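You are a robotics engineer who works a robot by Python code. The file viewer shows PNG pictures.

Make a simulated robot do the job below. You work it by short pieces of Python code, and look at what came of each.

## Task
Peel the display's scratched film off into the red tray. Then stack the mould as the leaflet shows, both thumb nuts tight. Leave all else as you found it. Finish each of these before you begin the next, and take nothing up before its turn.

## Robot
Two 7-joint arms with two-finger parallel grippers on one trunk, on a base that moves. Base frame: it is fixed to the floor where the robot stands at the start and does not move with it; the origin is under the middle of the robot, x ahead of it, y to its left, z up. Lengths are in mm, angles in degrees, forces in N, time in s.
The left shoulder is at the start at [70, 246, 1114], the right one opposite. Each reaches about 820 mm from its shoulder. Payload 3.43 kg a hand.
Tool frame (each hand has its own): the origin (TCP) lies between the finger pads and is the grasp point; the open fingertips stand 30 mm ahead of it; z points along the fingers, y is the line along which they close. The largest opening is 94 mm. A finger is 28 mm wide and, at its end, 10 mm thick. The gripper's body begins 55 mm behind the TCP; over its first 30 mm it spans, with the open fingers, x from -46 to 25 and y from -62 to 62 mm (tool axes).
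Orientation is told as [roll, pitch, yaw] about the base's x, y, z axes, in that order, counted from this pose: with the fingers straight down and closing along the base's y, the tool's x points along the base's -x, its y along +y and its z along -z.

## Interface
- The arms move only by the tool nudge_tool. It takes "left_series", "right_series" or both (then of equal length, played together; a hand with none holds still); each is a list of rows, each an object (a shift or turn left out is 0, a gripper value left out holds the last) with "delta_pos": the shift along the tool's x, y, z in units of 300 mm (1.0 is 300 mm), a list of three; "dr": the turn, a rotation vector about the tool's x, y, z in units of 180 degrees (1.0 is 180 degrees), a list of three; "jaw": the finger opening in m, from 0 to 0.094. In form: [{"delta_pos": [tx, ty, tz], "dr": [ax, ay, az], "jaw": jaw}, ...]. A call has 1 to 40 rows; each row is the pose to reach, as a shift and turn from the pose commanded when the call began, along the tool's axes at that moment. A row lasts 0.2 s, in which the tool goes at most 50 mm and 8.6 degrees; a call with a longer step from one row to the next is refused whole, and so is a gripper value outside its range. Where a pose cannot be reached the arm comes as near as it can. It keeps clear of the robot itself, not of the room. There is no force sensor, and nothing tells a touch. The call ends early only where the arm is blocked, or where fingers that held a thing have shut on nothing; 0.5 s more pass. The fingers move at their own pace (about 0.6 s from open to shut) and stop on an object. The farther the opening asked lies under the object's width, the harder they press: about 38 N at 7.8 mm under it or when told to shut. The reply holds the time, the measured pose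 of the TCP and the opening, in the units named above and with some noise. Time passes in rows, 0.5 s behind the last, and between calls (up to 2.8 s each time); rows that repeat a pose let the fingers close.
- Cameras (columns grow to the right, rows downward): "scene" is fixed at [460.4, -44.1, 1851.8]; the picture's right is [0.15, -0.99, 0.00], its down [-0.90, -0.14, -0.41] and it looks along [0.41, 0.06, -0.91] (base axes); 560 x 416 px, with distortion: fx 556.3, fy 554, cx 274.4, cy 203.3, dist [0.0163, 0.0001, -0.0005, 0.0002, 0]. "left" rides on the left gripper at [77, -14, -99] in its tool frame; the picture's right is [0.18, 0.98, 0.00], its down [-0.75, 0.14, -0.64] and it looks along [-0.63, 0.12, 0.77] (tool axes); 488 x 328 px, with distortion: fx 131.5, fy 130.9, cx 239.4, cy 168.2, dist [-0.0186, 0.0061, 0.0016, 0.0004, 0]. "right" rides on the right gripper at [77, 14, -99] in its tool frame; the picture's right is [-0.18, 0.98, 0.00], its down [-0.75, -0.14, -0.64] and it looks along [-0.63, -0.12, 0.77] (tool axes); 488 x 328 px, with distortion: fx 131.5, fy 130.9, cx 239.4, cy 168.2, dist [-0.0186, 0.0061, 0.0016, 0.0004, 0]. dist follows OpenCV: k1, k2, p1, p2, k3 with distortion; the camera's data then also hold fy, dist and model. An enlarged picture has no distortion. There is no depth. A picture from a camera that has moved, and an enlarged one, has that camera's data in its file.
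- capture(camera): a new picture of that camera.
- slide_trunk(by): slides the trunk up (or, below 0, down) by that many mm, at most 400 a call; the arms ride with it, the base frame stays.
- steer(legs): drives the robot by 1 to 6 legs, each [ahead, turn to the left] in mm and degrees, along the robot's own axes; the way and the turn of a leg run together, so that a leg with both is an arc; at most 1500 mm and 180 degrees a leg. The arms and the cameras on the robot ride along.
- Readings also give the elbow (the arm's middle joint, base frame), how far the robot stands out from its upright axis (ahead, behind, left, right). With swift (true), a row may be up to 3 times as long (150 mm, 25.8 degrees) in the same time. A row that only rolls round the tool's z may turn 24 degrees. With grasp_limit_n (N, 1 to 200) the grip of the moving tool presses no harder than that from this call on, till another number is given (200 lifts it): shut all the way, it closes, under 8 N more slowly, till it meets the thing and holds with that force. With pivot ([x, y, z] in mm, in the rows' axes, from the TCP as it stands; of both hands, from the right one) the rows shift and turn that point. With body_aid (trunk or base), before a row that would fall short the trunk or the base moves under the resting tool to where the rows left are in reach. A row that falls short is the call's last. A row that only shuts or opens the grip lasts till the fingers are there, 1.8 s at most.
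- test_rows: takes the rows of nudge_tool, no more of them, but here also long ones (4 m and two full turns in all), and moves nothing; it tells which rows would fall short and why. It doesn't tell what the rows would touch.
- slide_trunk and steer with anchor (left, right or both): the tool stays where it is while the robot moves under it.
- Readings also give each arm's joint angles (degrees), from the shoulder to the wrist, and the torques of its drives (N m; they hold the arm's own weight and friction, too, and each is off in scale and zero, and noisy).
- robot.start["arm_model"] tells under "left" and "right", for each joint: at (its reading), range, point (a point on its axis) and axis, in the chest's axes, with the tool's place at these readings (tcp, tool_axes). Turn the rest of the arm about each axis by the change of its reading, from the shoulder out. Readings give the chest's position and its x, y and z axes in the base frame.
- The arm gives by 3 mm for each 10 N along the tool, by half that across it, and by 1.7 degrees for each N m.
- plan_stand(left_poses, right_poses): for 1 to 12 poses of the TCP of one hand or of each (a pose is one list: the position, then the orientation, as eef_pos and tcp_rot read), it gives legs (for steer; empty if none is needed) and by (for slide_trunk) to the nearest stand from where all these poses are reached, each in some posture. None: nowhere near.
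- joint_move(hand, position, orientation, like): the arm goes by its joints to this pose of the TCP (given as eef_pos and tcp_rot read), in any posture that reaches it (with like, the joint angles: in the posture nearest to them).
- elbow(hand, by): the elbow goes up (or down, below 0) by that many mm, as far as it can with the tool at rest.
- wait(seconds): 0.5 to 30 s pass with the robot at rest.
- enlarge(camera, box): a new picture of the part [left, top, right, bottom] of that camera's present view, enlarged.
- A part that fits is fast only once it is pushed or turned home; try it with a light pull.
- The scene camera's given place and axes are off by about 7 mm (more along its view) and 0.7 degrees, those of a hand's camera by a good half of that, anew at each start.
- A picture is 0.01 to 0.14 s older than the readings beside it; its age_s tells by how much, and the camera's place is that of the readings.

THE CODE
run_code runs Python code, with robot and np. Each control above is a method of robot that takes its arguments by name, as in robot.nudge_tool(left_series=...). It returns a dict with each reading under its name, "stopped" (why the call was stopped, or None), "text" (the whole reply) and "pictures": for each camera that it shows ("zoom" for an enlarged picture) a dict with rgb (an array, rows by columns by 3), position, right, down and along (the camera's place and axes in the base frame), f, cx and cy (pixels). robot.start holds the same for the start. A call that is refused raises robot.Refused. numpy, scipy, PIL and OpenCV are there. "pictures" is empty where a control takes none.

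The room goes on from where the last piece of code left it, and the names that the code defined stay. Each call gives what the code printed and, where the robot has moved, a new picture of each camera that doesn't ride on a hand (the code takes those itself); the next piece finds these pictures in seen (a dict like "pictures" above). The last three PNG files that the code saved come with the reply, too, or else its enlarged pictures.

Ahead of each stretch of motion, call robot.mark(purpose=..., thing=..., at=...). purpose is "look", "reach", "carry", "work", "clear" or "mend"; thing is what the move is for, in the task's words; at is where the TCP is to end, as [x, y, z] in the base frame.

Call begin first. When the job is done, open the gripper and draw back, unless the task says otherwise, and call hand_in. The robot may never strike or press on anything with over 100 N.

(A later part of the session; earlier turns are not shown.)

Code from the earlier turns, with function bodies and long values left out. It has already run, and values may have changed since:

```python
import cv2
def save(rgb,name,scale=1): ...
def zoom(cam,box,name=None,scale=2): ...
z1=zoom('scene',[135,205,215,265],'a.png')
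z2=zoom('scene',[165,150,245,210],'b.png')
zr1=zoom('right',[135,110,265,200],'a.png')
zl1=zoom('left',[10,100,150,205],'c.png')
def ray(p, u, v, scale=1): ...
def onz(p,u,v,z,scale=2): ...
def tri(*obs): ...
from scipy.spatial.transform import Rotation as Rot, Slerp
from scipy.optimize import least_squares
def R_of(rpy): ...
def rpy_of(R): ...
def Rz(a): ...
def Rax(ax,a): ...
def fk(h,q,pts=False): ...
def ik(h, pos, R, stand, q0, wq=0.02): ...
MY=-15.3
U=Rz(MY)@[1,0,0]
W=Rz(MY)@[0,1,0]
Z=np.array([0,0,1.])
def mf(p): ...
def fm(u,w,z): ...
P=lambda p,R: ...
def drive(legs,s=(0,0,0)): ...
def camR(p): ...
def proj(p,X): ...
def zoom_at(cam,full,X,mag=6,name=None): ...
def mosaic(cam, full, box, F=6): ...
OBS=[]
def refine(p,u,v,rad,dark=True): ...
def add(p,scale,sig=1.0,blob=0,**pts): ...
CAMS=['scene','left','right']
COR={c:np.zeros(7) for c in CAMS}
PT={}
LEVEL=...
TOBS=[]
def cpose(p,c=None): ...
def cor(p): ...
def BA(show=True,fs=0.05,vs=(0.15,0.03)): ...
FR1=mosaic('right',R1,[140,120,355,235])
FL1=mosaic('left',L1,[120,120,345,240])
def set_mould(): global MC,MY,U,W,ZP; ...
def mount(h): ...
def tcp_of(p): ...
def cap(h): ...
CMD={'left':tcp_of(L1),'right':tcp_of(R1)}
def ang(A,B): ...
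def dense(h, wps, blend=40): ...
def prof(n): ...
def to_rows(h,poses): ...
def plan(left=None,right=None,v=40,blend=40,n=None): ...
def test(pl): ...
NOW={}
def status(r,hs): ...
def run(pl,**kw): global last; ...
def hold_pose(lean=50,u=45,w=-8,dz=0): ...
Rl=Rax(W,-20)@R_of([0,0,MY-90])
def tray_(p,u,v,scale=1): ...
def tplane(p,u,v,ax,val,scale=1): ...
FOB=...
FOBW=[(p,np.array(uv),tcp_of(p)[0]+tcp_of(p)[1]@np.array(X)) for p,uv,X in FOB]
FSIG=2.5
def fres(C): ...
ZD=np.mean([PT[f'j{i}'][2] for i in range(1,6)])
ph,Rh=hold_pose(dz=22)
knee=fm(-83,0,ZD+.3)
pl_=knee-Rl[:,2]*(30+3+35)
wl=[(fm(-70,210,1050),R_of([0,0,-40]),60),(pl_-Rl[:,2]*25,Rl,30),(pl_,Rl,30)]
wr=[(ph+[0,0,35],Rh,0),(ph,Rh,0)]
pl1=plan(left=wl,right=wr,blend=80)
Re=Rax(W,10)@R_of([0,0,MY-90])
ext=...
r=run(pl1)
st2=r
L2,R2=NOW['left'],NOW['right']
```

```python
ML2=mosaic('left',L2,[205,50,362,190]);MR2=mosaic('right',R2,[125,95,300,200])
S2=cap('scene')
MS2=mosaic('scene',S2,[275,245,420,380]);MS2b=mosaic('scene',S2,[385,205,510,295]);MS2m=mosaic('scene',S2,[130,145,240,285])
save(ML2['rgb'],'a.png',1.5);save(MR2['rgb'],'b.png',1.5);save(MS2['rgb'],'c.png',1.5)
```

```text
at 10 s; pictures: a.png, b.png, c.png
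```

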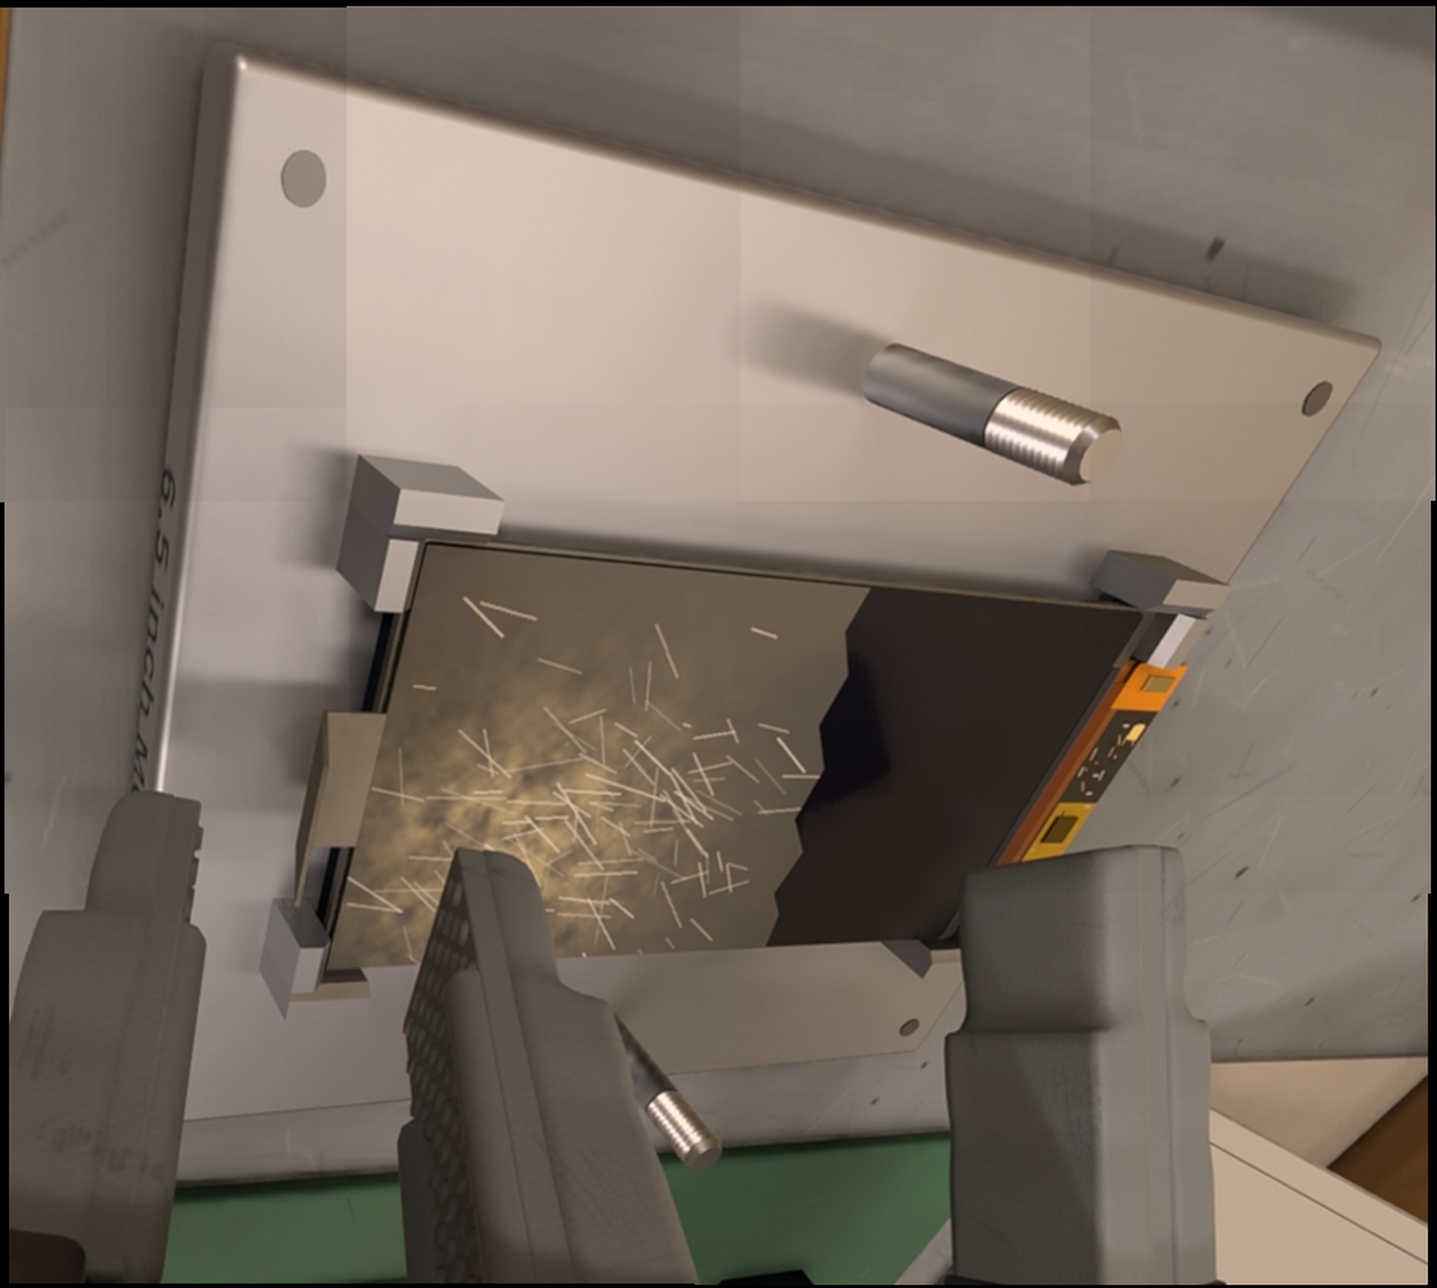

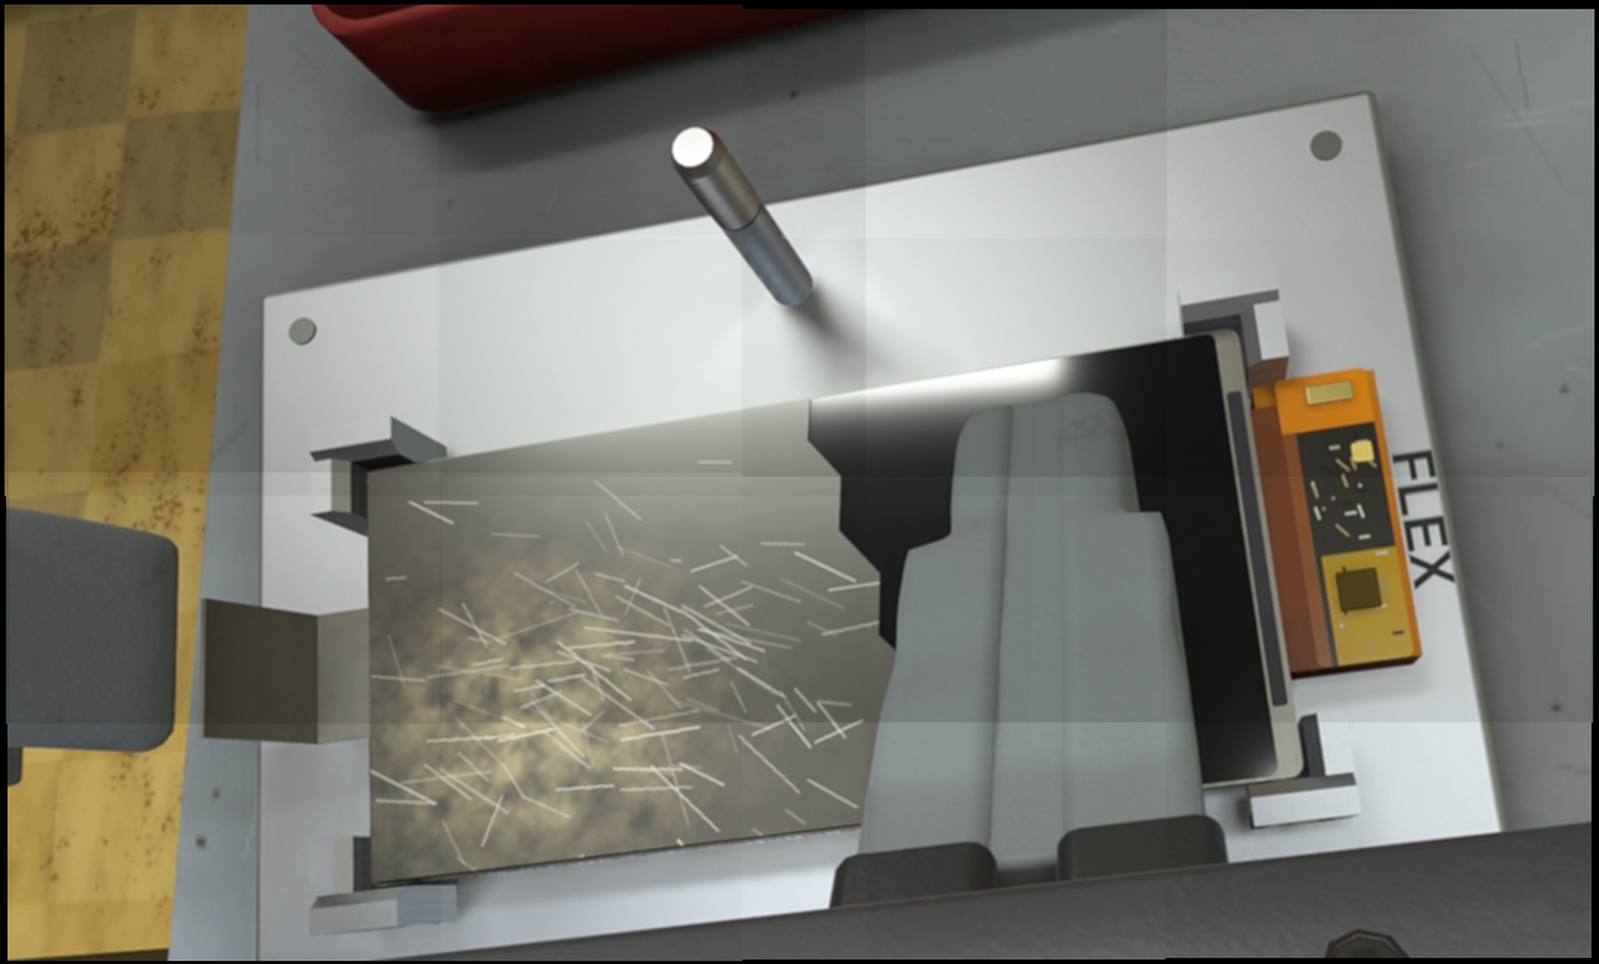

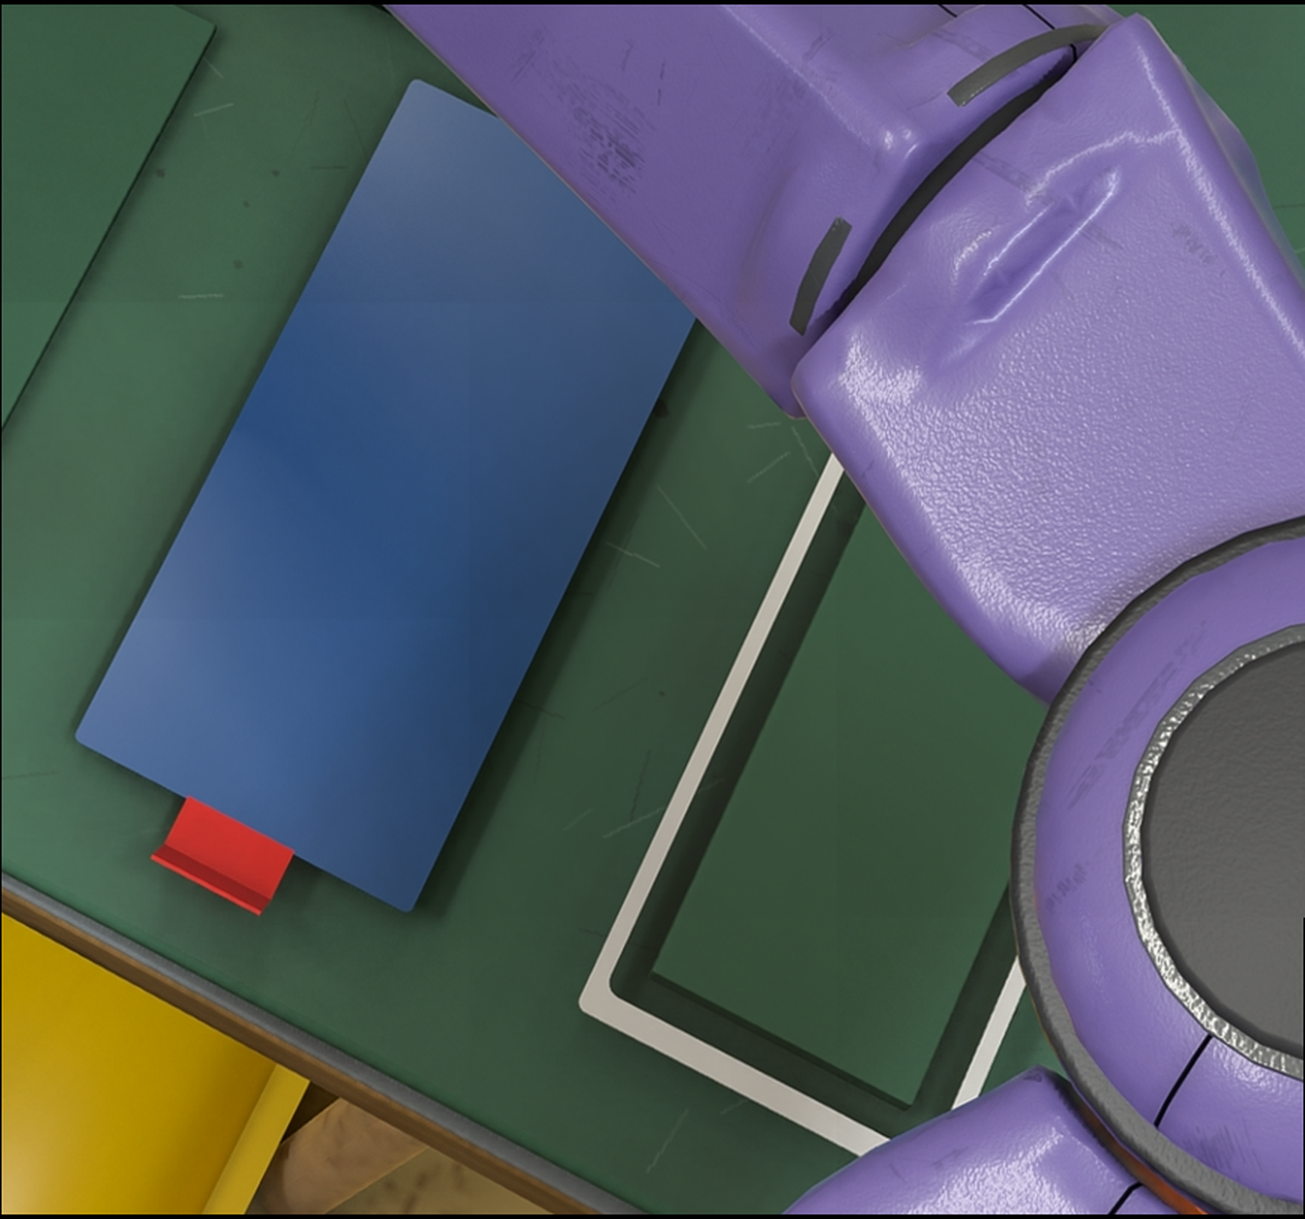

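```python
add(ML2,1.5,blob=26,dnl=(303,178));add(ML2,1.5,blob=16,dfl=(1317,398));add(ML2,1.5,blob=10,dfr=(909,1027))
add(ML2,1.5,1,sl=(1101,455),sr=(704,1153),tbl=(386,714),tbr=(357,847),tkl=(328,712),tkr=(306,846),ttl=(322,764),ttr=(296,905),j1=(848,675),j2=(819,724),j3=(822,776),j4=(796,819),j5=(801,851),chip=(1060,829),
    Ano=(400,489),Afo=(502,499),Afi=(499,534),Ani=(395,526),Aei=(403,612),Aeo=(376,610))
add(MR2,1.5,blob=14,dnl=(302,330));add(MR2,1.5,blob=15,dfl=(1326,145))
add(MR2,1.5,1,sl=(692,146),tbl=(368,608),tbr=(370,737),tkl=(317,615),tkr=(318,743),ttl=(204,598),ttr=(203,736),j1=(841,475),j2=(839,530),j3=(880,572),j4=(879,634),chip=(1358,589),Ani=(311,453),Afi=(391,440),Afo=(392,417),Aei=(332,511),Aeo=(311,515),
    Dno=(1252,822),Dni=(1249,797),Dfi=(1358,787),Dfo=(1361,813))
add(z1,2,1,Ano=(140,468),Afo=(197,368),Afi=(224,381),Ani=(166,481),Aei=(256,486),Aeo=(239,511))
add(z2,2,1,Dno=(822,529),Dni=(796,517),Dfi=(845,426),Dfo=(872,437))
add(MS2,1.5,1,bfl=(413,77),bnl=(73,739),bnr=(411,914),gnl=(577,1006),rbl=(187,796),rbr=(294,851),rtl=(151,857),rtr=(261,914))
add(zr1,2,.8,rbl=(803,241),rbr=(744,235),rtl=(809,225),rtr=(748,217))
add(zl1,2,.8,rbl=(610,233),rtl=(577,222),rtr=(501,194))
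BA(vs=(.3,.06),show=False);print(fres(COR));set_mould()
for n in PT: print(n,PT[n],mf(PT[n]))
```

```text
scene [-3.11  1.3  -3.5   0.29 -0.08 -0.41 -0.  ] +- [2.17 2.   1.16 0.11 0.12 0.07 0.05]
left [ 0.29 -1.58 -1.65 -0.2   0.03 -0.24 -0.01] +- [0.25 0.33 0.44 0.08 0.06 0.07 0.05]
right [-0.78 -0.27 -4.37 -0.43  0.14 -0.35  0.01] +- [0.29 0.38 0.55 0.09 0.06 0.08 0.05]
('left', np.float64(427.1), np.float64(286.0), np.float64(1232.1)) [('rtl', [-0.8, -2.5])]
('left', np.float64(708.8), np.float64(291.8), np.float64(1075.7)) [('sr', [1.1, 3.2]), ('tkr', [-2.9, 0.7]), ('j3', [1.3, -4.4])]
rms 0.6058996879687399 view corr max [0.4  0.6  1.29 0.06 0.05 0.08]
[-0.14 -1.26 -0.17 -0.35 -2.08 -0.43 -1.86 -2.51  1.06  0.66  0.78  0.1   0.3   0.21  0.14  0.95]
mould [836.25 179.71 914.28] -14.829389295531296 189.66569624835043 139.74201120372481
dfl [945.84 223.01 914.27] [ 94.87  69.9  914.27]
dfr [910.    87.88 914.28] [ 94.8  -69.9  914.28]
dnl [762.42 271.5  914.28] [-94.86  69.84 914.28]
dnr [726.72 136.46 914.28] [-94.81 -69.84 914.28]
sl [852.03 239.59 954.98] [ -0.07  61.92 954.98]
sr [820.21 119.9  954.94] [ -0.19 -61.92 954.94]
nut1 [ 867.27 -221.38  922.14] [ 132.64 -379.79  922.14]
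knob [877.76 -93.7  939.23] [ 110.11 -253.68  939.23]
hr [ 857.15 -152.24  913.94] [ 105.17 -315.54  913.94]
hl [895.74 -34.53 913.93] [ 112.34 -191.88  913.93]
bfl [796.73 -71.83 914.64] [  26.18 -253.27  914.64]
bfr [ 775.07 -138.26  913.84] [  22.24 -323.03  913.84]
pnl [821.61 -38.76 911.97] [  41.76 -214.94  911.97]
pnr [ 799.79 -104.28  913.58] [  37.45 -283.86  913.58]
pfl [953.11 -82.29 913.97] [ 180.03 -223.36  913.97]
pfr [ 931.86 -148.23  913.74] [ 176.36 -292.54  913.74]
sp1 [862.3  -27.26 906.36] [  78.16 -193.41  906.36]
sp2 [ 911.37 -154.76  906.37] [ 158.22 -304.1   906.37]
sp3 [ 819.43 -168.36  906.35] [  72.83 -340.78  906.35]
nut2 [ 802.94 -370.08  922.15] [ 108.52 -540.01  922.15]
gfl [ 765.19 -170.55  914.98] [  20.96 -356.78  914.98]
gfr [ 742.63 -238.63  915.06] [  16.57 -428.37  915.06]
gnr [ 600.59 -191.78  914.52] [-132.73 -419.43  914.52]
onl [ 589.62 -230.99  916.09] [-133.3  -460.14  916.09]
onr [ 567.2  -298.    918.23] [-137.82 -530.67  918.23]
ofr [ 708.35 -344.22  920.69] [  10.46 -539.21  920.69]
ofl [ 731.25 -277.28  919.33] [  15.46 -468.64  919.33]
sp4 [ 765.52 -201.7   906.36] [  29.25 -386.81  906.36]
slot [ 750.53 -203.31  915.21] [  15.17 -392.21  915.21]
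tbl [767.45 209.36 924.94] [-74.09  11.05 924.94]
tbr [761.84 188.04 925.06] [-74.06 -10.99 925.06]
tkr [753.05 190.3  925.15] [-83.14 -11.06 925.15]
ttl [752.39 213.24 941.15] [-89.64  10.95 941.15]
ttr [746.93 192.06 941.22] [-89.5  -10.93 941.22]
j1 [850.41 197.68 924.96] [  9.09  20.99 924.96]
j2 [847.31 189.08 924.84] [  8.29  11.89 924.84]
j3 [850.85 179.86 925.04] [ 14.08   3.88 925.04]
j4 [847.47 170.62 925.04] [ 13.18  -5.92 925.04]
j5 [851.4  162.22 924.68] [ 19.12 -13.03 924.68]
chip [918.01 148.87 923.67] [ 86.93  -8.89 923.67]
gnl [ 623.21 -124.03  914.22] [-128.2  -348.15  914.22]
bnl [656.91 -25.31 913.64] [-120.89 -244.09  913.64]
bnr [635.13 -91.98 913.59] [-124.89 -314.12  913.59]
tkl [758.52 211.64 925.09] [-83.31  10.97 925.09]
Ano [768.4  241.28 928.71] [-81.35  42.15 928.71]
Afo [782.85 237.62 928.57] [-66.44  42.32 928.57]
Afi [781.98 233.53 929.2 ] [-66.23  38.14 929.2 ]
Ani [767.42 237.23 929.11] [-81.26  37.99 929.11]
Aei [768.48 225.79 929.07] [-77.3   27.2  929.07]
Aeo [764.68 226.84 929.04] [-81.25  27.24 929.04]
Dno [889.65 122.12 928.55] [ 66.36 -42.   928.55]
Dni [890.57 125.62 929.27] [ 66.36 -38.38 929.27]
Dfi [905.23 121.47 929.28] [ 81.59 -38.65 929.28]
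Dfo [904.25 117.82 928.91] [ 81.58 -42.42 928.91]
rbl [649.82 -47.97 913.59] [-121.95 -267.81  913.59]
rbr [642.66 -69.13 914.81] [-123.45 -290.11  914.81]
rtl [635.02 -43.01 928.45] [-137.52 -266.81  928.45]
rtr [627.38 -64.26 930.76] [-139.47 -289.3   930.76]
at 10 s; pictures: none, as the robot has not moved
```

```python
OBS[:]=[o for o in OBS if not((o[0]=='j3' and o[1] is ML2) or (o[0] in('rtl','rtr') and o[1] is zl1))]
def s15(u,v): return ((u+.5)/1.5-.5,(v+.5)/1.5-.5)
print('L 30.5:',tplane(ML2,200,800,2,29.8,1.5),tplane(ML2,456,849,2,29.8,1.5))
print('L 94:',tplane(FL1,472,74,2,29.8),tplane(FL1,985,164,2,29.8))
def crop(p,u,v,r=40,k=6):
    M=np.array([[k,0,-k*u+r*k],[0,k,-k*v+r*k]],float)
    im=cv2.warpAffine(p['rgb'],M,(2*r*k,2*r*k),flags=cv2.INTER_CUBIC)
    im=np.clip((im-np.percentile(im,1))/(np.percentile(im,99)-np.percentile(im,1))*255,0,255).astype('uint8')
    cv2.circle(im,(r*k,r*k),2,(255,0,0),-1);return im
cs=[crop(p,*uv,r=25) for p,uv,X in FOB]+[crop(ML2,*s15(200,800),r=25),crop(ML2,*s15(456,849),r=25),crop(ML2,*s15(404,1025),r=25),crop(MR2,*s15(1035,400),r=25)]
save(np.vstack([np.hstack(cs[i:i+4]) for i in(0,4,8)]),'a.png')
SCR={'right':[(149,558),(329,540),(818,490),(1041,467)],'left':[(277,485),(509,510),(1013,566),(1199,587)]}
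cs=[crop(p,*uv,r=38,k=4) for p,h in((FR1,'right'),(FL1,'left')) for uv in SCR[h]]
save(np.vstack([np.hstack(cs[i:i+4]) for i in(0,4)]),'b.png')
for i in range(4):
    rs=[tray_(FR1,*SCR['right'][i]),tray_(FL1,*SCR['left'][i])]
    A=sum(np.eye(3)-np.outer(d,d) for o,d in rs);b=sum((np.eye(3)-np.outer(d,d))@o for o,d in rs);X=np.linalg.solve(A,b);print(X,np.linalg.norm(np.cross(X-rs[0][0],rs[0][1])))
```

```text
L 30.5: [ 14.01 -16.25  29.8 ] [13.44 15.22 29.8 ]
L 94: [ 13.62 -47.45  29.8 ] [13.48 46.82 29.8 ]
[ 22.38 -39.85 -61.9 ] 0.19692620295889082
[ 22.49 -21.88 -61.98] 0.24973279913847019
[ 21.93  22.   -61.65] 0.25292487369969024
[ 21.74  40.22 -61.54] 0.232491581946361
at 10 s; pictures: a.png, b.png
```

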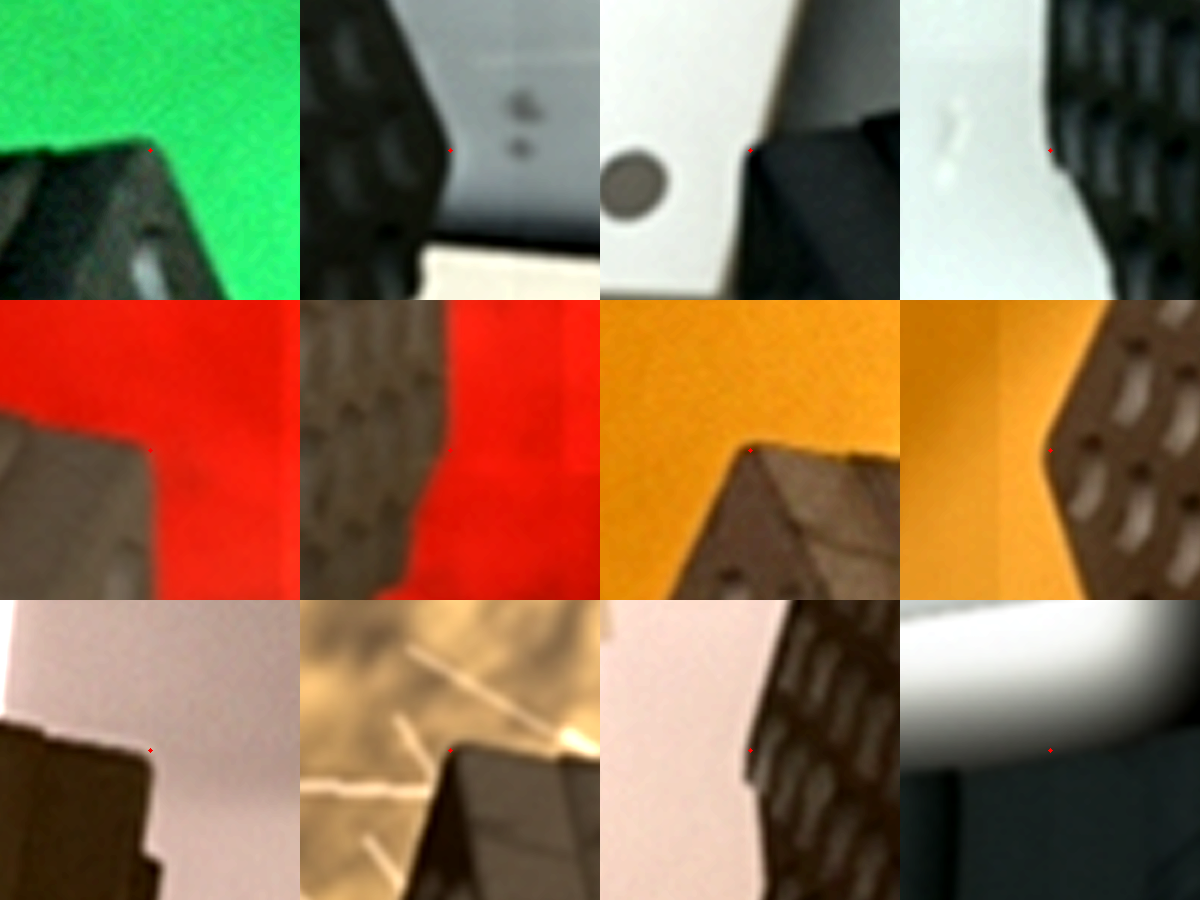

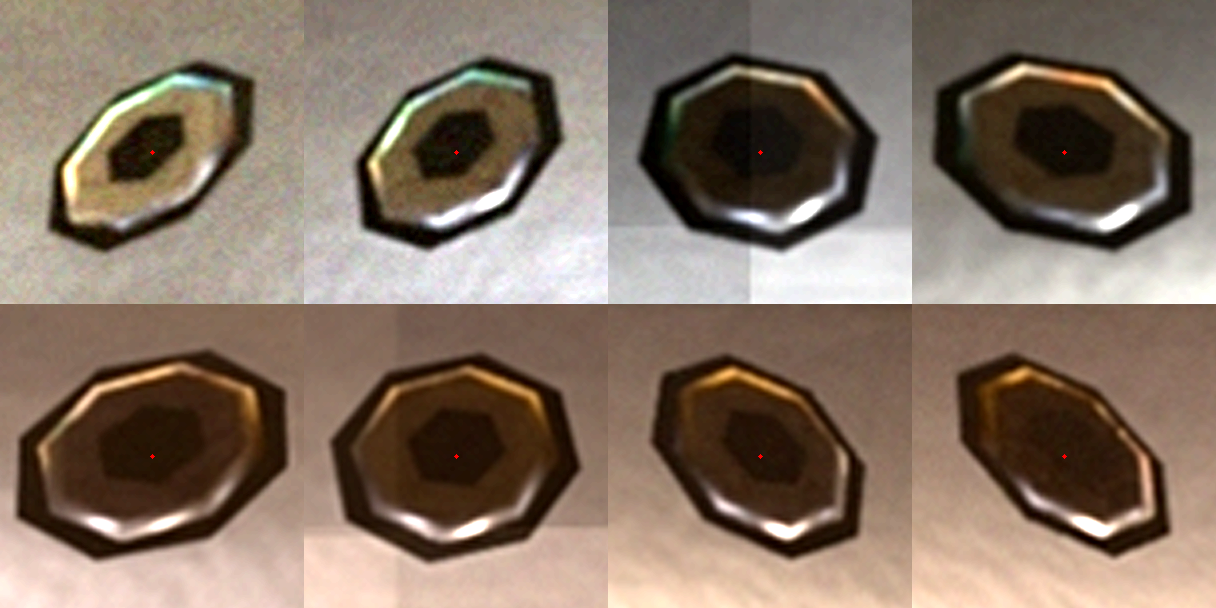

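```python
EX=np.array([22.1,-61.8,40,22,13.4,0.2,29.8])
SCR={'right':[(149,559),(330,540.3),(817.5,490),(1040.8,467)],'left':[(277,484.5),(508.7,510),(1012.5,566),(1198.8,586.7)]}
FOB=[(FR1,(354.3,153.5),1,-46.95),(FR1,(402.3,263),-1,-46.95),(FR1,(860.3,71.5),1,46.95),(FR1,(856.5,203),-1,46.95),
     (FL1,(472.3,73.2),1,-47),(FL1,(474.5,203),-1,-47),(FL1,(983.8,162.5),1,47),(FL1,(933.5,273),-1,47),
     (ML2,np.add(s15(200,800),(.8,1)),1,-15.1),(ML2,np.add(s15(456,849),(-.7,-.3)),1,15.1),(ML2,np.add(s15(404,1025),(-.7,2)),-1,15.1),(MR2,s15(1035,400),1,0)]
def fres(C,ex):
    r=[]
    def pr(p,X):
        t,Rt=tcp_of(p);o,R,k=cpose(p,C[p['cam']]);q=(t+Rt@X-o)@R;return q[:2]/q[2]*p['f']*k+[p['cx'],p['cy']]
    for p,uv,sx,y in FOB[:-1]: r.append((pr(p,np.array([sx*ex[4],y+np.sign(y)*ex[5],ex[6]]))-uv)/([1,1] if sx>0 else [1,2.5]))
    for p in (FR1,FL1):
        for uv,y in zip(SCR[p['cam']],(-ex[2],-ex[3],ex[3],ex[2])): r.append((pr(p,np.array([ex[0],y,ex[1]]))-uv)/.7)
    r.append(np.array([(ex[6]-30)/.3,(ex[5]-.2)/.5]))
    return np.concatenate(r)
VC={}
vkey=lambda p:(p['cam'],)+tuple(np.round(p['position'],1).tolist())
def BA(show=False,fs=0.05,vs=(0.8,0.1)):
    global EX
    from collections import Counter
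    cnt=Counter(o[0] for o in OBS);names=[n for n in cnt if len({vkey(o[1]) for o in OBS if o[0]==n})>1];ix={n:i for i,n in enumerate(names)}
    obs=[o for o in OBS if o[0] in ix]
    for n in names:
        if n not in PT: PT[n]=tri(*[(cor(o[1]),(o[2]+.5)*2-.5,(o[3]+.5)*2-.5) for o in obs if o[0]==n])[0]
    grp={}
    for o in obs: grp.setdefault(id(o[1]),[]).append(o)
    views=sorted({vkey(o[1]) for o in obs if o[1]['cam']!='scene'});nv=len(views);b=28+6*nv
    G=[(g[0][1],np.array([ix[o[0]] for o in g]),np.array([o[2:4] for o in g]),np.array([o[4] for o in g])) for g in grp.values()]
    def f(x):
        C={c:x[7*i:7*i+7] for i,c in enumerate(CAMS)};V=x[28:b].reshape(-1,6);X=x[b:].reshape(-1,3);r=[]
        for p,ii,uv,s in G:
            c=C[p['cam']].copy()
            if p['cam']!='scene': c[:6]+=V[views.index(vkey(p))]
            o,R,k=cpose(p,c);q=(X[ii]-o)@R
            r.append(((q[:,:2]/q[:,2:]*p['f']*k+[p['cx'],p['cy']]-uv)/s[:,None]).ravel())
        r.append(C['scene']/[5,5,9,.5,.5,.5,fs])
        for h in CAMS[1:]: r.append(C[h]/[3,3,4,.3,.3,.3,fs])
        r.append((V/([vs[0]]*3+[vs[1]]*3)).ravel())
        r.append(np.array([(X[ix[a],2]-X[ix[b_],2])/.1 for a,b_ in LEVEL if a in ix and b_ in ix]))
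        r.append(fres(C,x[21:28]))
        return np.concatenate(r)
    x0=np.r_[np.concatenate([COR[c] for c in CAMS]),EX,np.concatenate([VC.get(v,np.zeros(6)) for v in views]),np.concatenate([PT[n] for n in names])]
    s=least_squares(f,x0,loss='soft_l1',f_scale=2);x=s.x;EX=x[21:28]
    sd=np.sqrt(np.diag(np.linalg.pinv(s.jac.T@s.jac)))
    for i,c in enumerate(CAMS): COR[c]=x[7*i:7*i+7];print(c,COR[c],'+-',sd[7*i:7*i+7])
    print('EX',EX,sd[21:28])
    for n in names: PT[n]=x[b+3*ix[n]:][:3].copy()
    for i,v in enumerate(views):
        VC[v]=x[28+6*i:34+6*i].copy();R=camR([o[1] for o in obs if vkey(o[1])==v][0]);print(v,R@VC[v][:3],R@VC[v][3:])
    r=f(x);k=0
    for g in grp.values():
        e=r[k:k+2*len(g)].reshape(-1,2);k+=2*len(g)
        bad=[(o[0],ee.round(1).tolist()) for o,ee in zip(g,e) if np.hypot(*ee)>2.5]
        if bad: print(vkey(g[0][1]),bad)
    print('rms',np.sqrt(np.mean(r[:k]**2)),'fingers',fres(COR,EX).round(1))
    for n in (names if show is True else show or []): print(n,PT[n],mf(PT[n]),sd[b+3*ix[n]:][:3])
BA(show=['dfl','sl','j3','ttl','tkl','sp1'],fs=.7);set_mould()
BA(show=['dfl','sl','j3','ttl','tkl','sp1']);set_mould()
```

```text
scene [-3.48  2.48 -2.54  0.36 -0.06 -0.43 -0.24] +- [2.34 2.14 5.11 0.12 0.13 0.07 0.54]
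left [ 0.67 -1.2  -2.91 -0.18  0.06 -0.27 -0.23] +- [0.17 0.31 0.66 0.08 0.06 0.05 0.23]
right [-1.2  -0.27 -5.45 -0.35  0.13 -0.38  0.11] +- [0.15 0.31 0.67 0.09 0.06 0.05 0.21]
EX [ 24.02 -63.56  39.18  21.49  13.73   0.59  29.93] [0.41 0.54 0.3  0.17 0.14 0.15 0.29]
('left', 427.1, 286.0, 1232.1) [-0.72  0.08 -0.22] [0.06 0.05 0.03]
('left', 708.8, 291.8, 1075.7) [-0.86 -0.38 -0.99] [-0.05  0.06 -0.07]
('left', 746.6, 468.9, 1232.0) [ 0.47 -0.09 -0.  ] [0.02 0.04 0.  ]
('right', 473.8, -25.9, 1231.7) [0.44 0.78 0.23] [ 0.05 -0.05  0.01]
('right', 781.2, 156.9, 1232.0) [0.89 0.47 0.07] [ 0.09 -0.08 -0.01]
('right', 882.1, 119.5, 1096.5) [-0.29 -0.98  1.  ] [-0.02  0.    0.1 ]
('left', 708.8, 291.8, 1075.7) [('sr', [1.2, 2.9]), ('tkr', [-2.8, 0.6])]
rms 0.5013969548386102 fingers [-0.4 -0.1  0.2  0.6 -0.2 -0.4 -0.3 -1.6 -0.6  0.2 -0.1 -0.   0.3  0.5 -0.4  0.5  0.6  0.9  0.1 -1.   0.  -1.5 -0.2 -0.1  0.2 -0.   0.3  0.1 -0.3  0.1 -0.2
 -0.   0.2  0.2  0.2 -0.1 -0.1 -0.2 -0.2  0.8]
dfl [945.42 223.2  914.97] [ 94.4   69.98 914.97] [0.66 0.48 0.8 ]
sl [851.51 239.75 955.67] [ -0.61  61.95 955.67] [0.54 0.46 0.76]
j3 [850.47 180.12 925.59] [ 13.64   4.03 925.59] [0.55 0.47 0.83]
ttl [751.8  213.35 941.8 ] [-90.24  10.9  941.8 ] [0.5  0.45 0.79]
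tkl [757.92 211.75 925.71] [-83.91  10.92 925.71] [0.53 0.47 0.82]
sp1 [861.98 -27.25 906.81] [  77.84 -193.48  906.81] [0.72 0.69 0.97]
mould [835.74 179.84 914.97] -14.806881722697701 189.813488771702 139.82264156069738
scene [-3.    2.5  -4.82  0.36 -0.09 -0.41 -0.  ] +- [2.24 2.12 1.66 0.12 0.13 0.06 0.05]
left [ 0.71 -1.22 -3.06 -0.18  0.04 -0.26 -0.01] +- [0.16 0.3  0.58 0.08 0.06 0.05 0.05]
right [-1.21 -0.31 -5.36 -0.37  0.13 -0.37  0.01] +- [0.15 0.31 0.59 0.09 0.06 0.05 0.05]
EX [ 24.08 -63.58  39.14  21.47  13.72   0.57  29.93] [0.41 0.53 0.28 0.16 0.14 0.15 0.29]
('left', 427.1, 286.0, 1232.1) [-0.79 -0.02 -0.13] [0.04 0.04 0.01]
('left', 708.8, 291.8, 1075.7) [-0.94 -0.27 -0.86] [-0.06  0.04 -0.04]
('left', 746.6, 468.9, 1232.0) [ 0.41 -0.07  0.05] [ 0.    0.02 -0.02]
('right', 473.8, -25.9, 1231.7) [0.54 0.81 0.05] [ 0.04 -0.04  0.  ]
('right', 781.2, 156.9, 1232.0) [0.98 0.43 0.01] [ 0.09 -0.07 -0.02]
('right', 882.1, 119.5, 1096.5) [-0.28 -0.93  0.94] [-0.03 -0.    0.09]
('left', 708.8, 291.8, 1075.7) [('sr', [1.1, 3.1]), ('tkr', [-2.9, 0.6])]
rms 0.5114171602733779 fingers [-0.1 -0.   0.4  0.6 -0.4 -0.4 -0.5 -1.6 -0.7  0.2 -0.3 -0.   0.5  0.4 -0.1  0.5  0.6  0.9  0.1 -1.1  0.  -1.5 -0.2 -0.   0.2 -0.   0.3  0.  -0.2  0.1 -0.1
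 -0.   0.1  0.2  0.1 -0.1 -0.1 -0.2 -0.2  0.7]
dfl [945.47 223.2  914.95] [ 95.01  69.96 914.95] [0.64 0.48 0.8 ]
sl [851.57 239.77 955.69] [ -0.02  61.98 955.69] [0.53 0.45 0.76]
j3 [850.5  180.12 925.59] [ 14.19   4.04 925.59] [0.54 0.46 0.83]
ttl [751.85 213.36 941.82] [-89.67  10.97 941.82] [0.49 0.44 0.79]
tkl [757.97 211.76 925.74] [-83.34  10.98 925.74] [0.51 0.47 0.82]
sp1 [861.9  -27.23 906.92] [  78.21 -193.51  906.92] [0.68 0.67 0.94]
mould [835.78 179.85 914.96] -14.818379410139462 189.81156972129503 139.84138295818497
at 10 s; pictures: none, as the robot has not moved
```

```python
def vcor(p):
    c=COR[p['cam']].copy()
    if vkey(p) in VC: c[:6]+=VC[vkey(p)]
    o,R,s=cpose(p,c);q=dict(p);q.update(position=o,right=R[:,0],down=R[:,1],along=R[:,2],f=p['f']*s);return q
def true_tcp(p):
    t,Rt=tcp_of(p);a=cor(p);b=vcor(p);D=camR(b)@camR(a).T
    return b['position']+D@(t-a['position']),D@Rt
OFF={h:true_tcp(NOW[h])[0]-CMD[h][0] for h in CMD};print(OFF)
ZD=np.mean([PT[f'j{i}'][2] for i in range(1,6)]);print(ZD)
ph=fm(44,-8,ZD-0.3-1.2)-Rh@np.array([-14,0,30.])
mid=(PT['tkl']+PT['tkr']+PT['ttl']+PT['ttr'])/4
pg=mid-Rl[:,2]*(30-8.65+2.5);print(mf(ph),mf(pg))
robot.mark(purpose='reach',thing="the display's scratched film",at=pg.tolist())
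pl=plan(left=[(pg-OFF['left'],Rl,20)],right=[(ph-OFF['right'],Rh)],v=10);print(len(pl['left']))
r=run(pl);st3=r
L3,R3=NOW['left'],NOW['right']
ML3=mosaic('left',L3,[195,75,370,200]);MR3=mosaic('right',R3,[85,75,300,200])
save(ML3['rgb'],'a.png',1.5);save(MR3['rgb'],'b.png',1.2)
```

```text
{'left': array([ 0.65, -2.12, -0.96]), 'right': array([1.41, 1.03, 0.53])}
925.5691756883776
[ 44.01 -21.98 954.08] [-94.62  -0.05 956.23]
6
["left joints allow a turn about the tool's z of: [180.0, -60.0]", "right joints allow a turn about the tool's z of: [250.0, -120.0]"]
left tcp [743.76 205.91 957.07] m [-95.63   1.65 957.07] rpy [  19.86   -0.29 -104.72] | -cmd [ 0.11 -0.21 -0.12] [-0.24  0.21  0.06] | read-cam [ 1.44  0.69 -1.37]
   w 20.8 q [160.9, -9.2, 33.9, 119.6, -20.3, -26.7, -37.9] tq [11.15, 4.84, -0.34, -9.17, -0.1, 0.18, -0.03] elbow [505.3, 376.7, 1370.3]
right tcp [870.95 148.08 955.53] m [ 42.13 -21.72 955.53] rpy [   0.5    50.15 -104.45] | -cmd [-0.34  1.76  1.98] [ 0.07 -0.35 -0.06] | read-cam [ 1.75  0.12 -0.33]
   w 0.3 q [110.4, 36.4, 57.7, 94.2, 140.5, 35.1, -67.0] tq [14.31, 0.23, 7.36, -1.3, 0.17, -0.16, -0.08] elbow [601.1, -207.1, 1186.6]
t 11.5 stopped None chest [309.6, 200.9, 1114.2]
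at 11 s; pictures: scene, a.png, b.png
```

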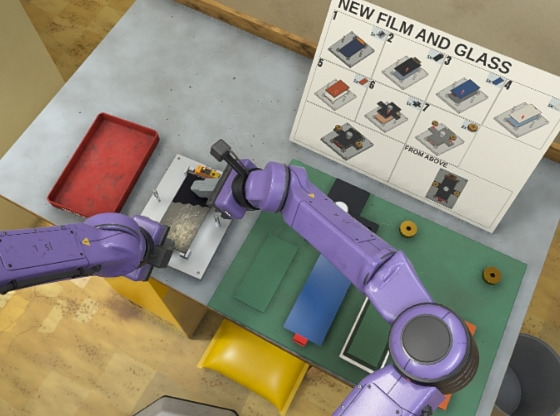

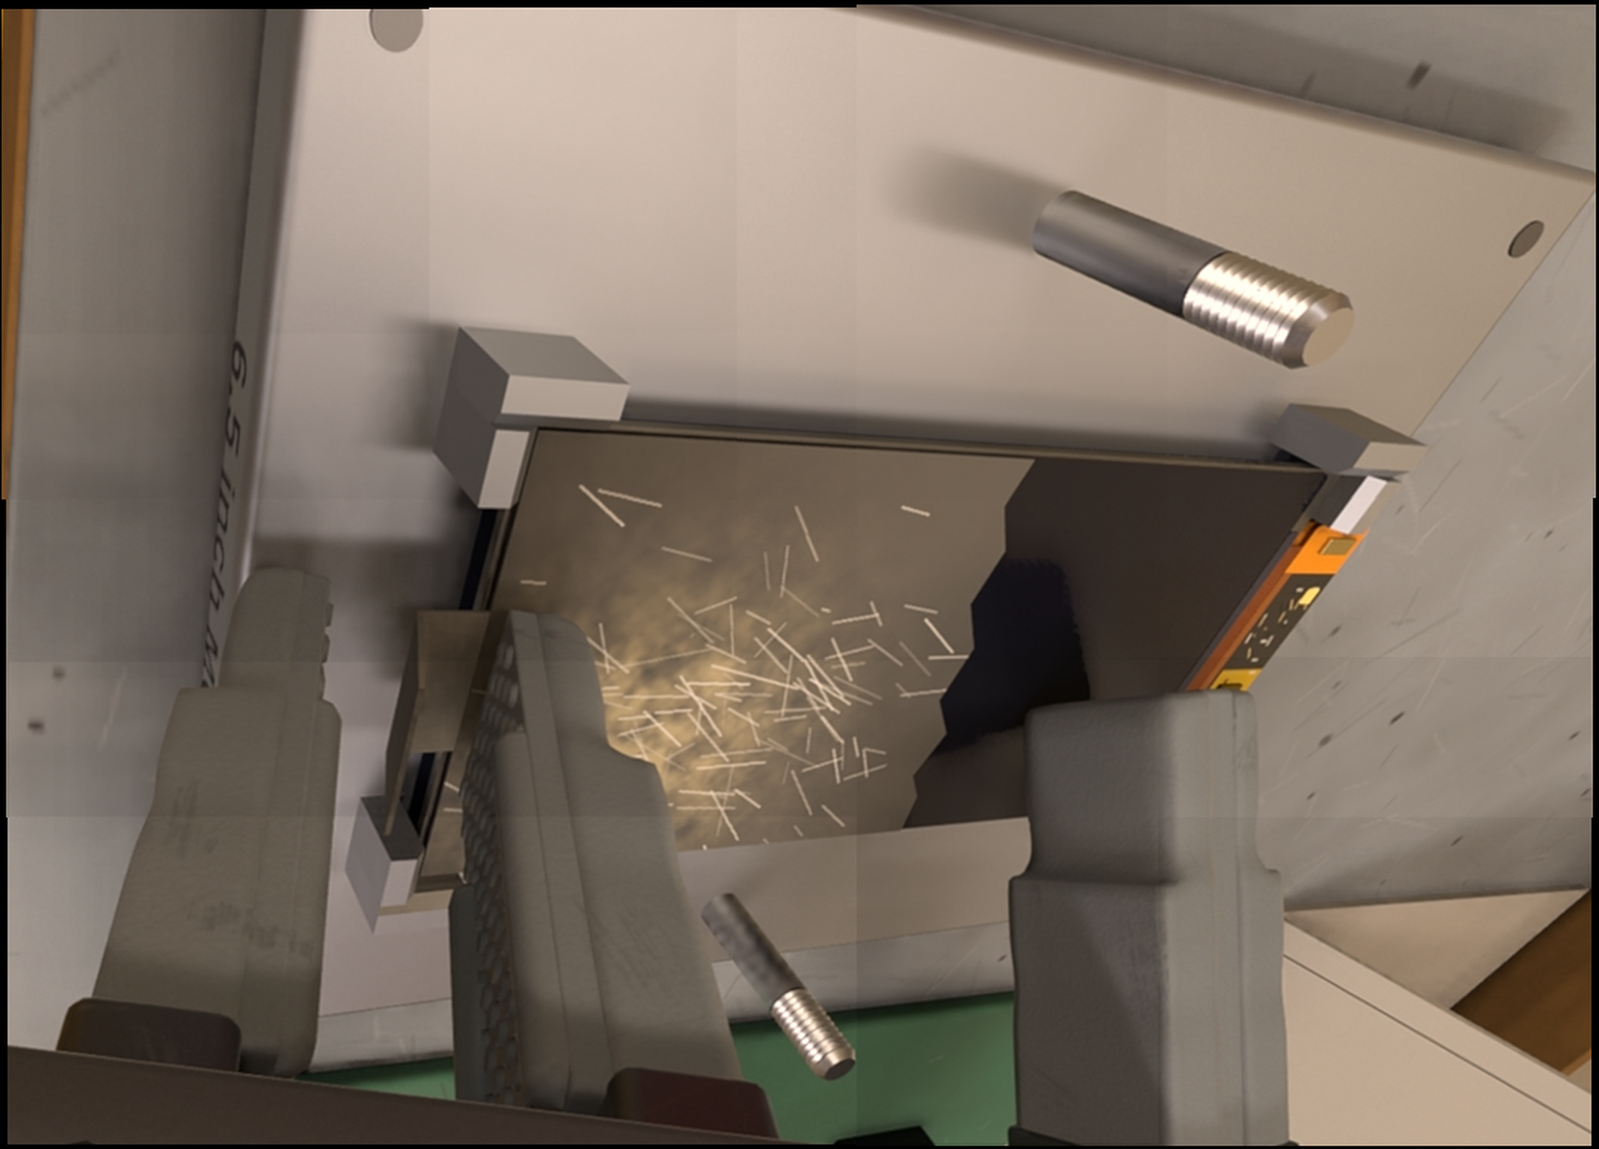

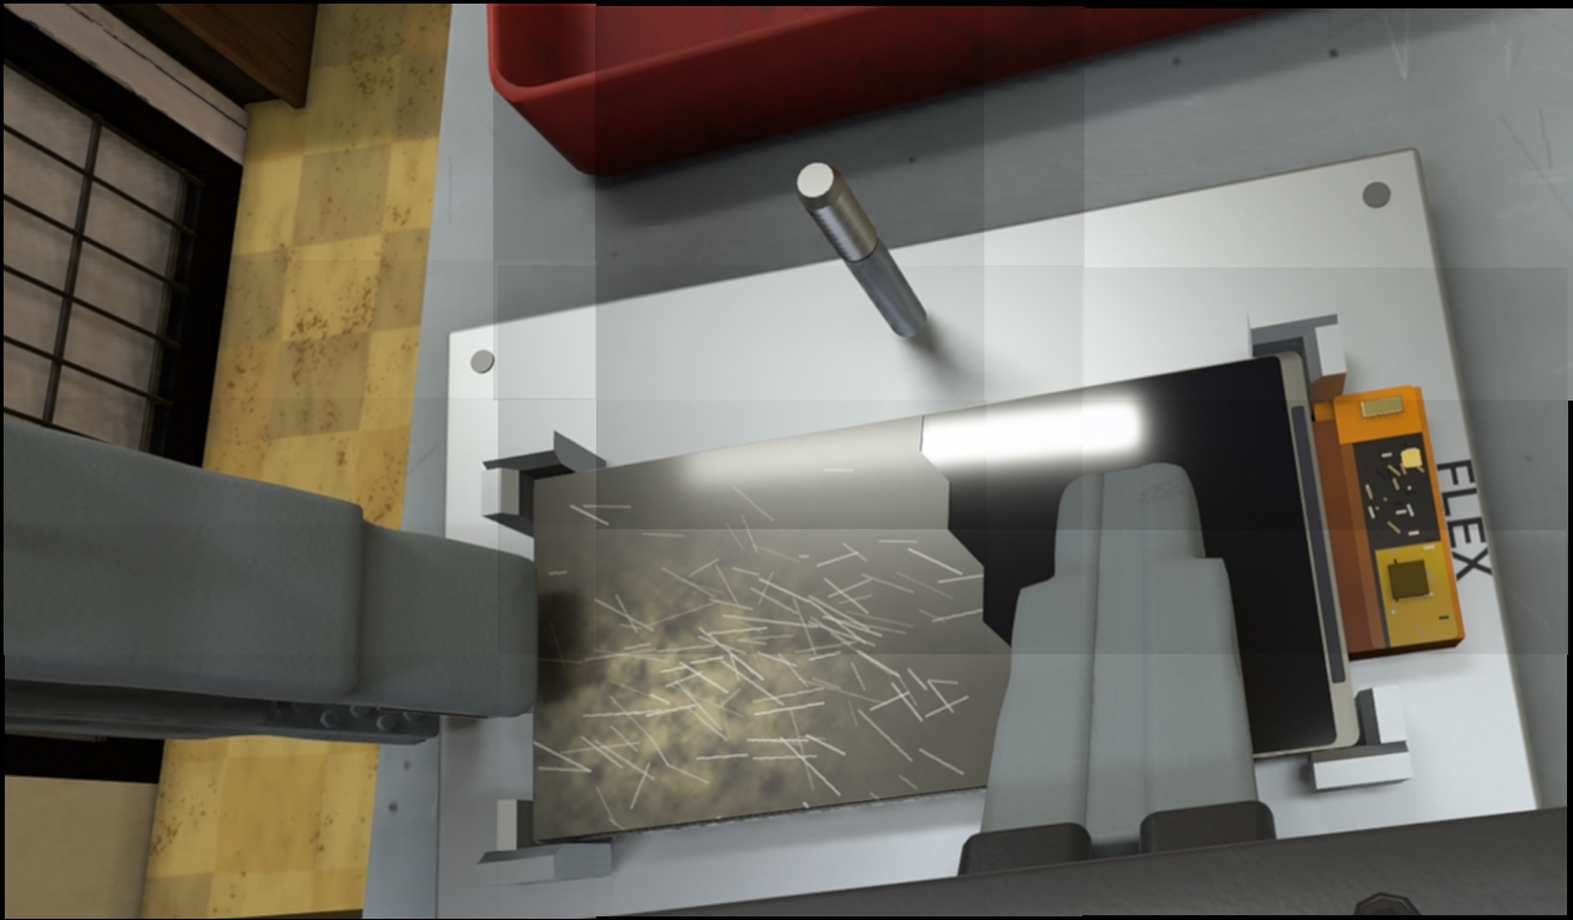

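```python
add(ML3,1.5,blob=18,dfl=(1526,239))
add(ML3,1.5,1,sl=(1328,336),sr=(839,1068),tkl=(417,610),ttl=(421,683),ttr=(386,833),j1=(1004,558),j2=(971,607),j4=(940,701),j5=(946,735),Ano=(509,376),Afo=(628,383),Afi=(621,420),Ani=(501,413),Aei=(509,508),Aeo=(479,507))
add(MR3,1.2,blob=14,dnl=(482,361));add(MR3,1.2,blob=16,dfl=(1376,194))
add(MR3,1.2,1,sl=(815,180),j1=(949,482),j2=(948,528),j3=(984,566),j4=(983,621),chip=(1408,579),Ani=(483,463),Afo=(554,431),Dno=(1315,786),Dni=(1312,762),Dfi=(1408,753),Dfo=(1411,777))
def pnp(p,quiet=False):
    ob=[o for o in OBS if vkey(o[1])==vkey(p) and o[0] in PT]
    def f(v):
        c=COR[p['cam']].copy();c[:6]+=v;r=[]
        for n,q,u_,v_,s in ob:
            o,R,k=cpose(q,c);x=(PT[n]-o)@R;r.append((x[:2]/x[2]*q['f']*k+[q['cx'],q['cy']]-[u_,v_])/s)
        return np.r_[np.concatenate(r),v/([.9]*3+[.12]*3)]
    s=least_squares(f,np.zeros(6),loss='soft_l1',f_scale=2);VC[vkey(p)]=s.x;t,R=true_tcp(p)
    if not quiet: print(p['cam'],len(ob),'rms',np.sqrt(np.mean(s.fun[:-6]**2)).round(2),'true',t,mf(t),rpy_of(R),'true-cmd',t-CMD[p['cam']][0],np.degrees(Rot.from_matrix(R@CMD[p['cam']][1].T).as_rotvec()))
    return t,R
pnp(ML3);pnp(MR3)
def jac(h,r,tool=np.zeros(3)):
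    q=np.array(r[h+'_joint angles'],float);B=np.array(r['chest axes']).T;p0,R0_=fk(h,q);J=[]
    for i in range(7):
        d=q.copy();d[i]+=.01;p,R=fk(h,d)
        J.append(np.r_[B@((p+R@tool)-(p0+R0_@tool))/1000,B@Rot.from_matrix(R@R0_.T).as_rotvec()]/np.radians(.01))
    return np.array(J)
def force(h,r,r0,tool=np.array([0,0,30.])):
    J=jac(h,r,tool);dt=np.array(r[h+'_joint torques'])-r0[h+'_joint torques'];w=1/np.array([.4,.4,.4,.4,.06,.06,.06])
    F=np.linalg.lstsq(-J[:,:3]*w[:,None],dt*w,rcond=None)[0];print(h,'force on hand (u,w,z)',np.array([F@U,F@W,F[2]]),'resid',dt+J[:,:3]@F);return F
force('right',st3,st2);force('left',st3,st2)
```

```text
left 16 rms 1.37 true [743.8  205.5  956.17] [-95.48   1.27 956.17] [  19.83   -0.29 -104.76] true-cmd [ 0.15 -0.62 -1.01] [-0.24  0.24  0.02]
right 14 rms 0.55 true [871.56 146.27 956.07] [ 43.18 -23.32 956.07] [   0.44   50.08 -104.37] true-cmd [ 0.27 -0.05  2.52] [ 0.   -0.29  0.08]
right force on hand (u,w,z) [-0.04 -0.48  2.39] resid [-0.54  0.84 -0.17  0.57  0.08 -0.04 -0.  ]
left force on hand (u,w,z) [-1.04 -0.17  1.46] resid [ 0.03 -0.24  0.1  -0.19  0.   -0.01  0.  ]
at 11 s; pictures: none, as the robot has not moved
```

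```python
robot.mark(purpose='work',thing="the display's scratched film",at=fm(-10,0,1070).tolist())
r=run({'left':[(CMD['left'][0],CMD['left'][1],0)]});st4=r
E0=fm(-74,0,ZD);G0,RG=CMD['left']
def peel_pose(s):
    th=np.radians(np.interp(s,[0,35],[40,80]));D=Rax(W,np.interp(s,[0,22],[0,22]))
    E=E0+U*s*(1-np.cos(th))+Z*s*np.sin(th)
    return E+D@(G0-E0),D@RG,None
if 0.0<=r['left_gripper_width']<3:
    r=run({'left':[peel_pose(s) for s in np.linspace(0,33,12)[1:]]});st5=r
    R5=cap('right');L5=NOW['left']
    force('left',st5,st4);force('right',st5,st2);print(tcp_of(R5)[0])
    zoom('left',[180,60,380,200],'a.png');zoom('right',[60,70,300,220],'b.png');zoom('scene',[130,150,250,270],'c.png')
```

```text
["left joints allow a turn about the tool's z of: [180.0, -60.0]"]
left tcp [743.73 205.85 957.14] m [-95.64   1.59 957.14] rpy [  19.9    -0.24 -104.72] | -cmd [ 0.08 -0.27 -0.04] [-0.21  0.16  0.06] | read-cam [ 1.47  0.65 -1.44]
   w 0.0 q [161.0, -9.3, 33.9, 119.6, -20.3, -26.7, -37.9] tq [11.99, 4.77, 0.0, -8.34, -0.04, 0.14, 0.03] elbow [502.7, 376.0, 1375.4]
t 12.0 stopped None chest [309.7, 201.0, 1114.2]
["left joints allow a turn about the tool's z of: [210.0, -70.0]"]
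left tcp [780.54 195.57 994.75] m [-57.42   1.07 994.75] rpy [  -2.05   -0.07 -104.75] | -cmd [-1.2  -0.47 -0.54] [-0.07  0.08  0.04] | read-cam [ 1.16 -0.17  0.75]
   w 0.0 q [144.7, -2.9, 36.8, 92.4, -0.6, -70.9, -39.3] tq [15.63, 3.91, 1.76, -10.23, 0.11, 0.0, -0.01] elbow [573.3, 407.1, 1335.0]
t 14.6 stopped None chest [309.8, 201.1, 1114.2]
left force on hand (u,w,z) [ 1.16  0.37 -7.72] resid [ 0.73 -2.15  0.6  -0.2  -0.05 -0.02 -0.04]
right force on hand (u,w,z) [0.25 0.4  2.37] resid [ 0.35  0.14 -0.56  0.55  0.02 -0.03  0.02]
[870.74 147.33 956.12]
at 15 s; pictures: scene, a.png, b.png, c.png
```

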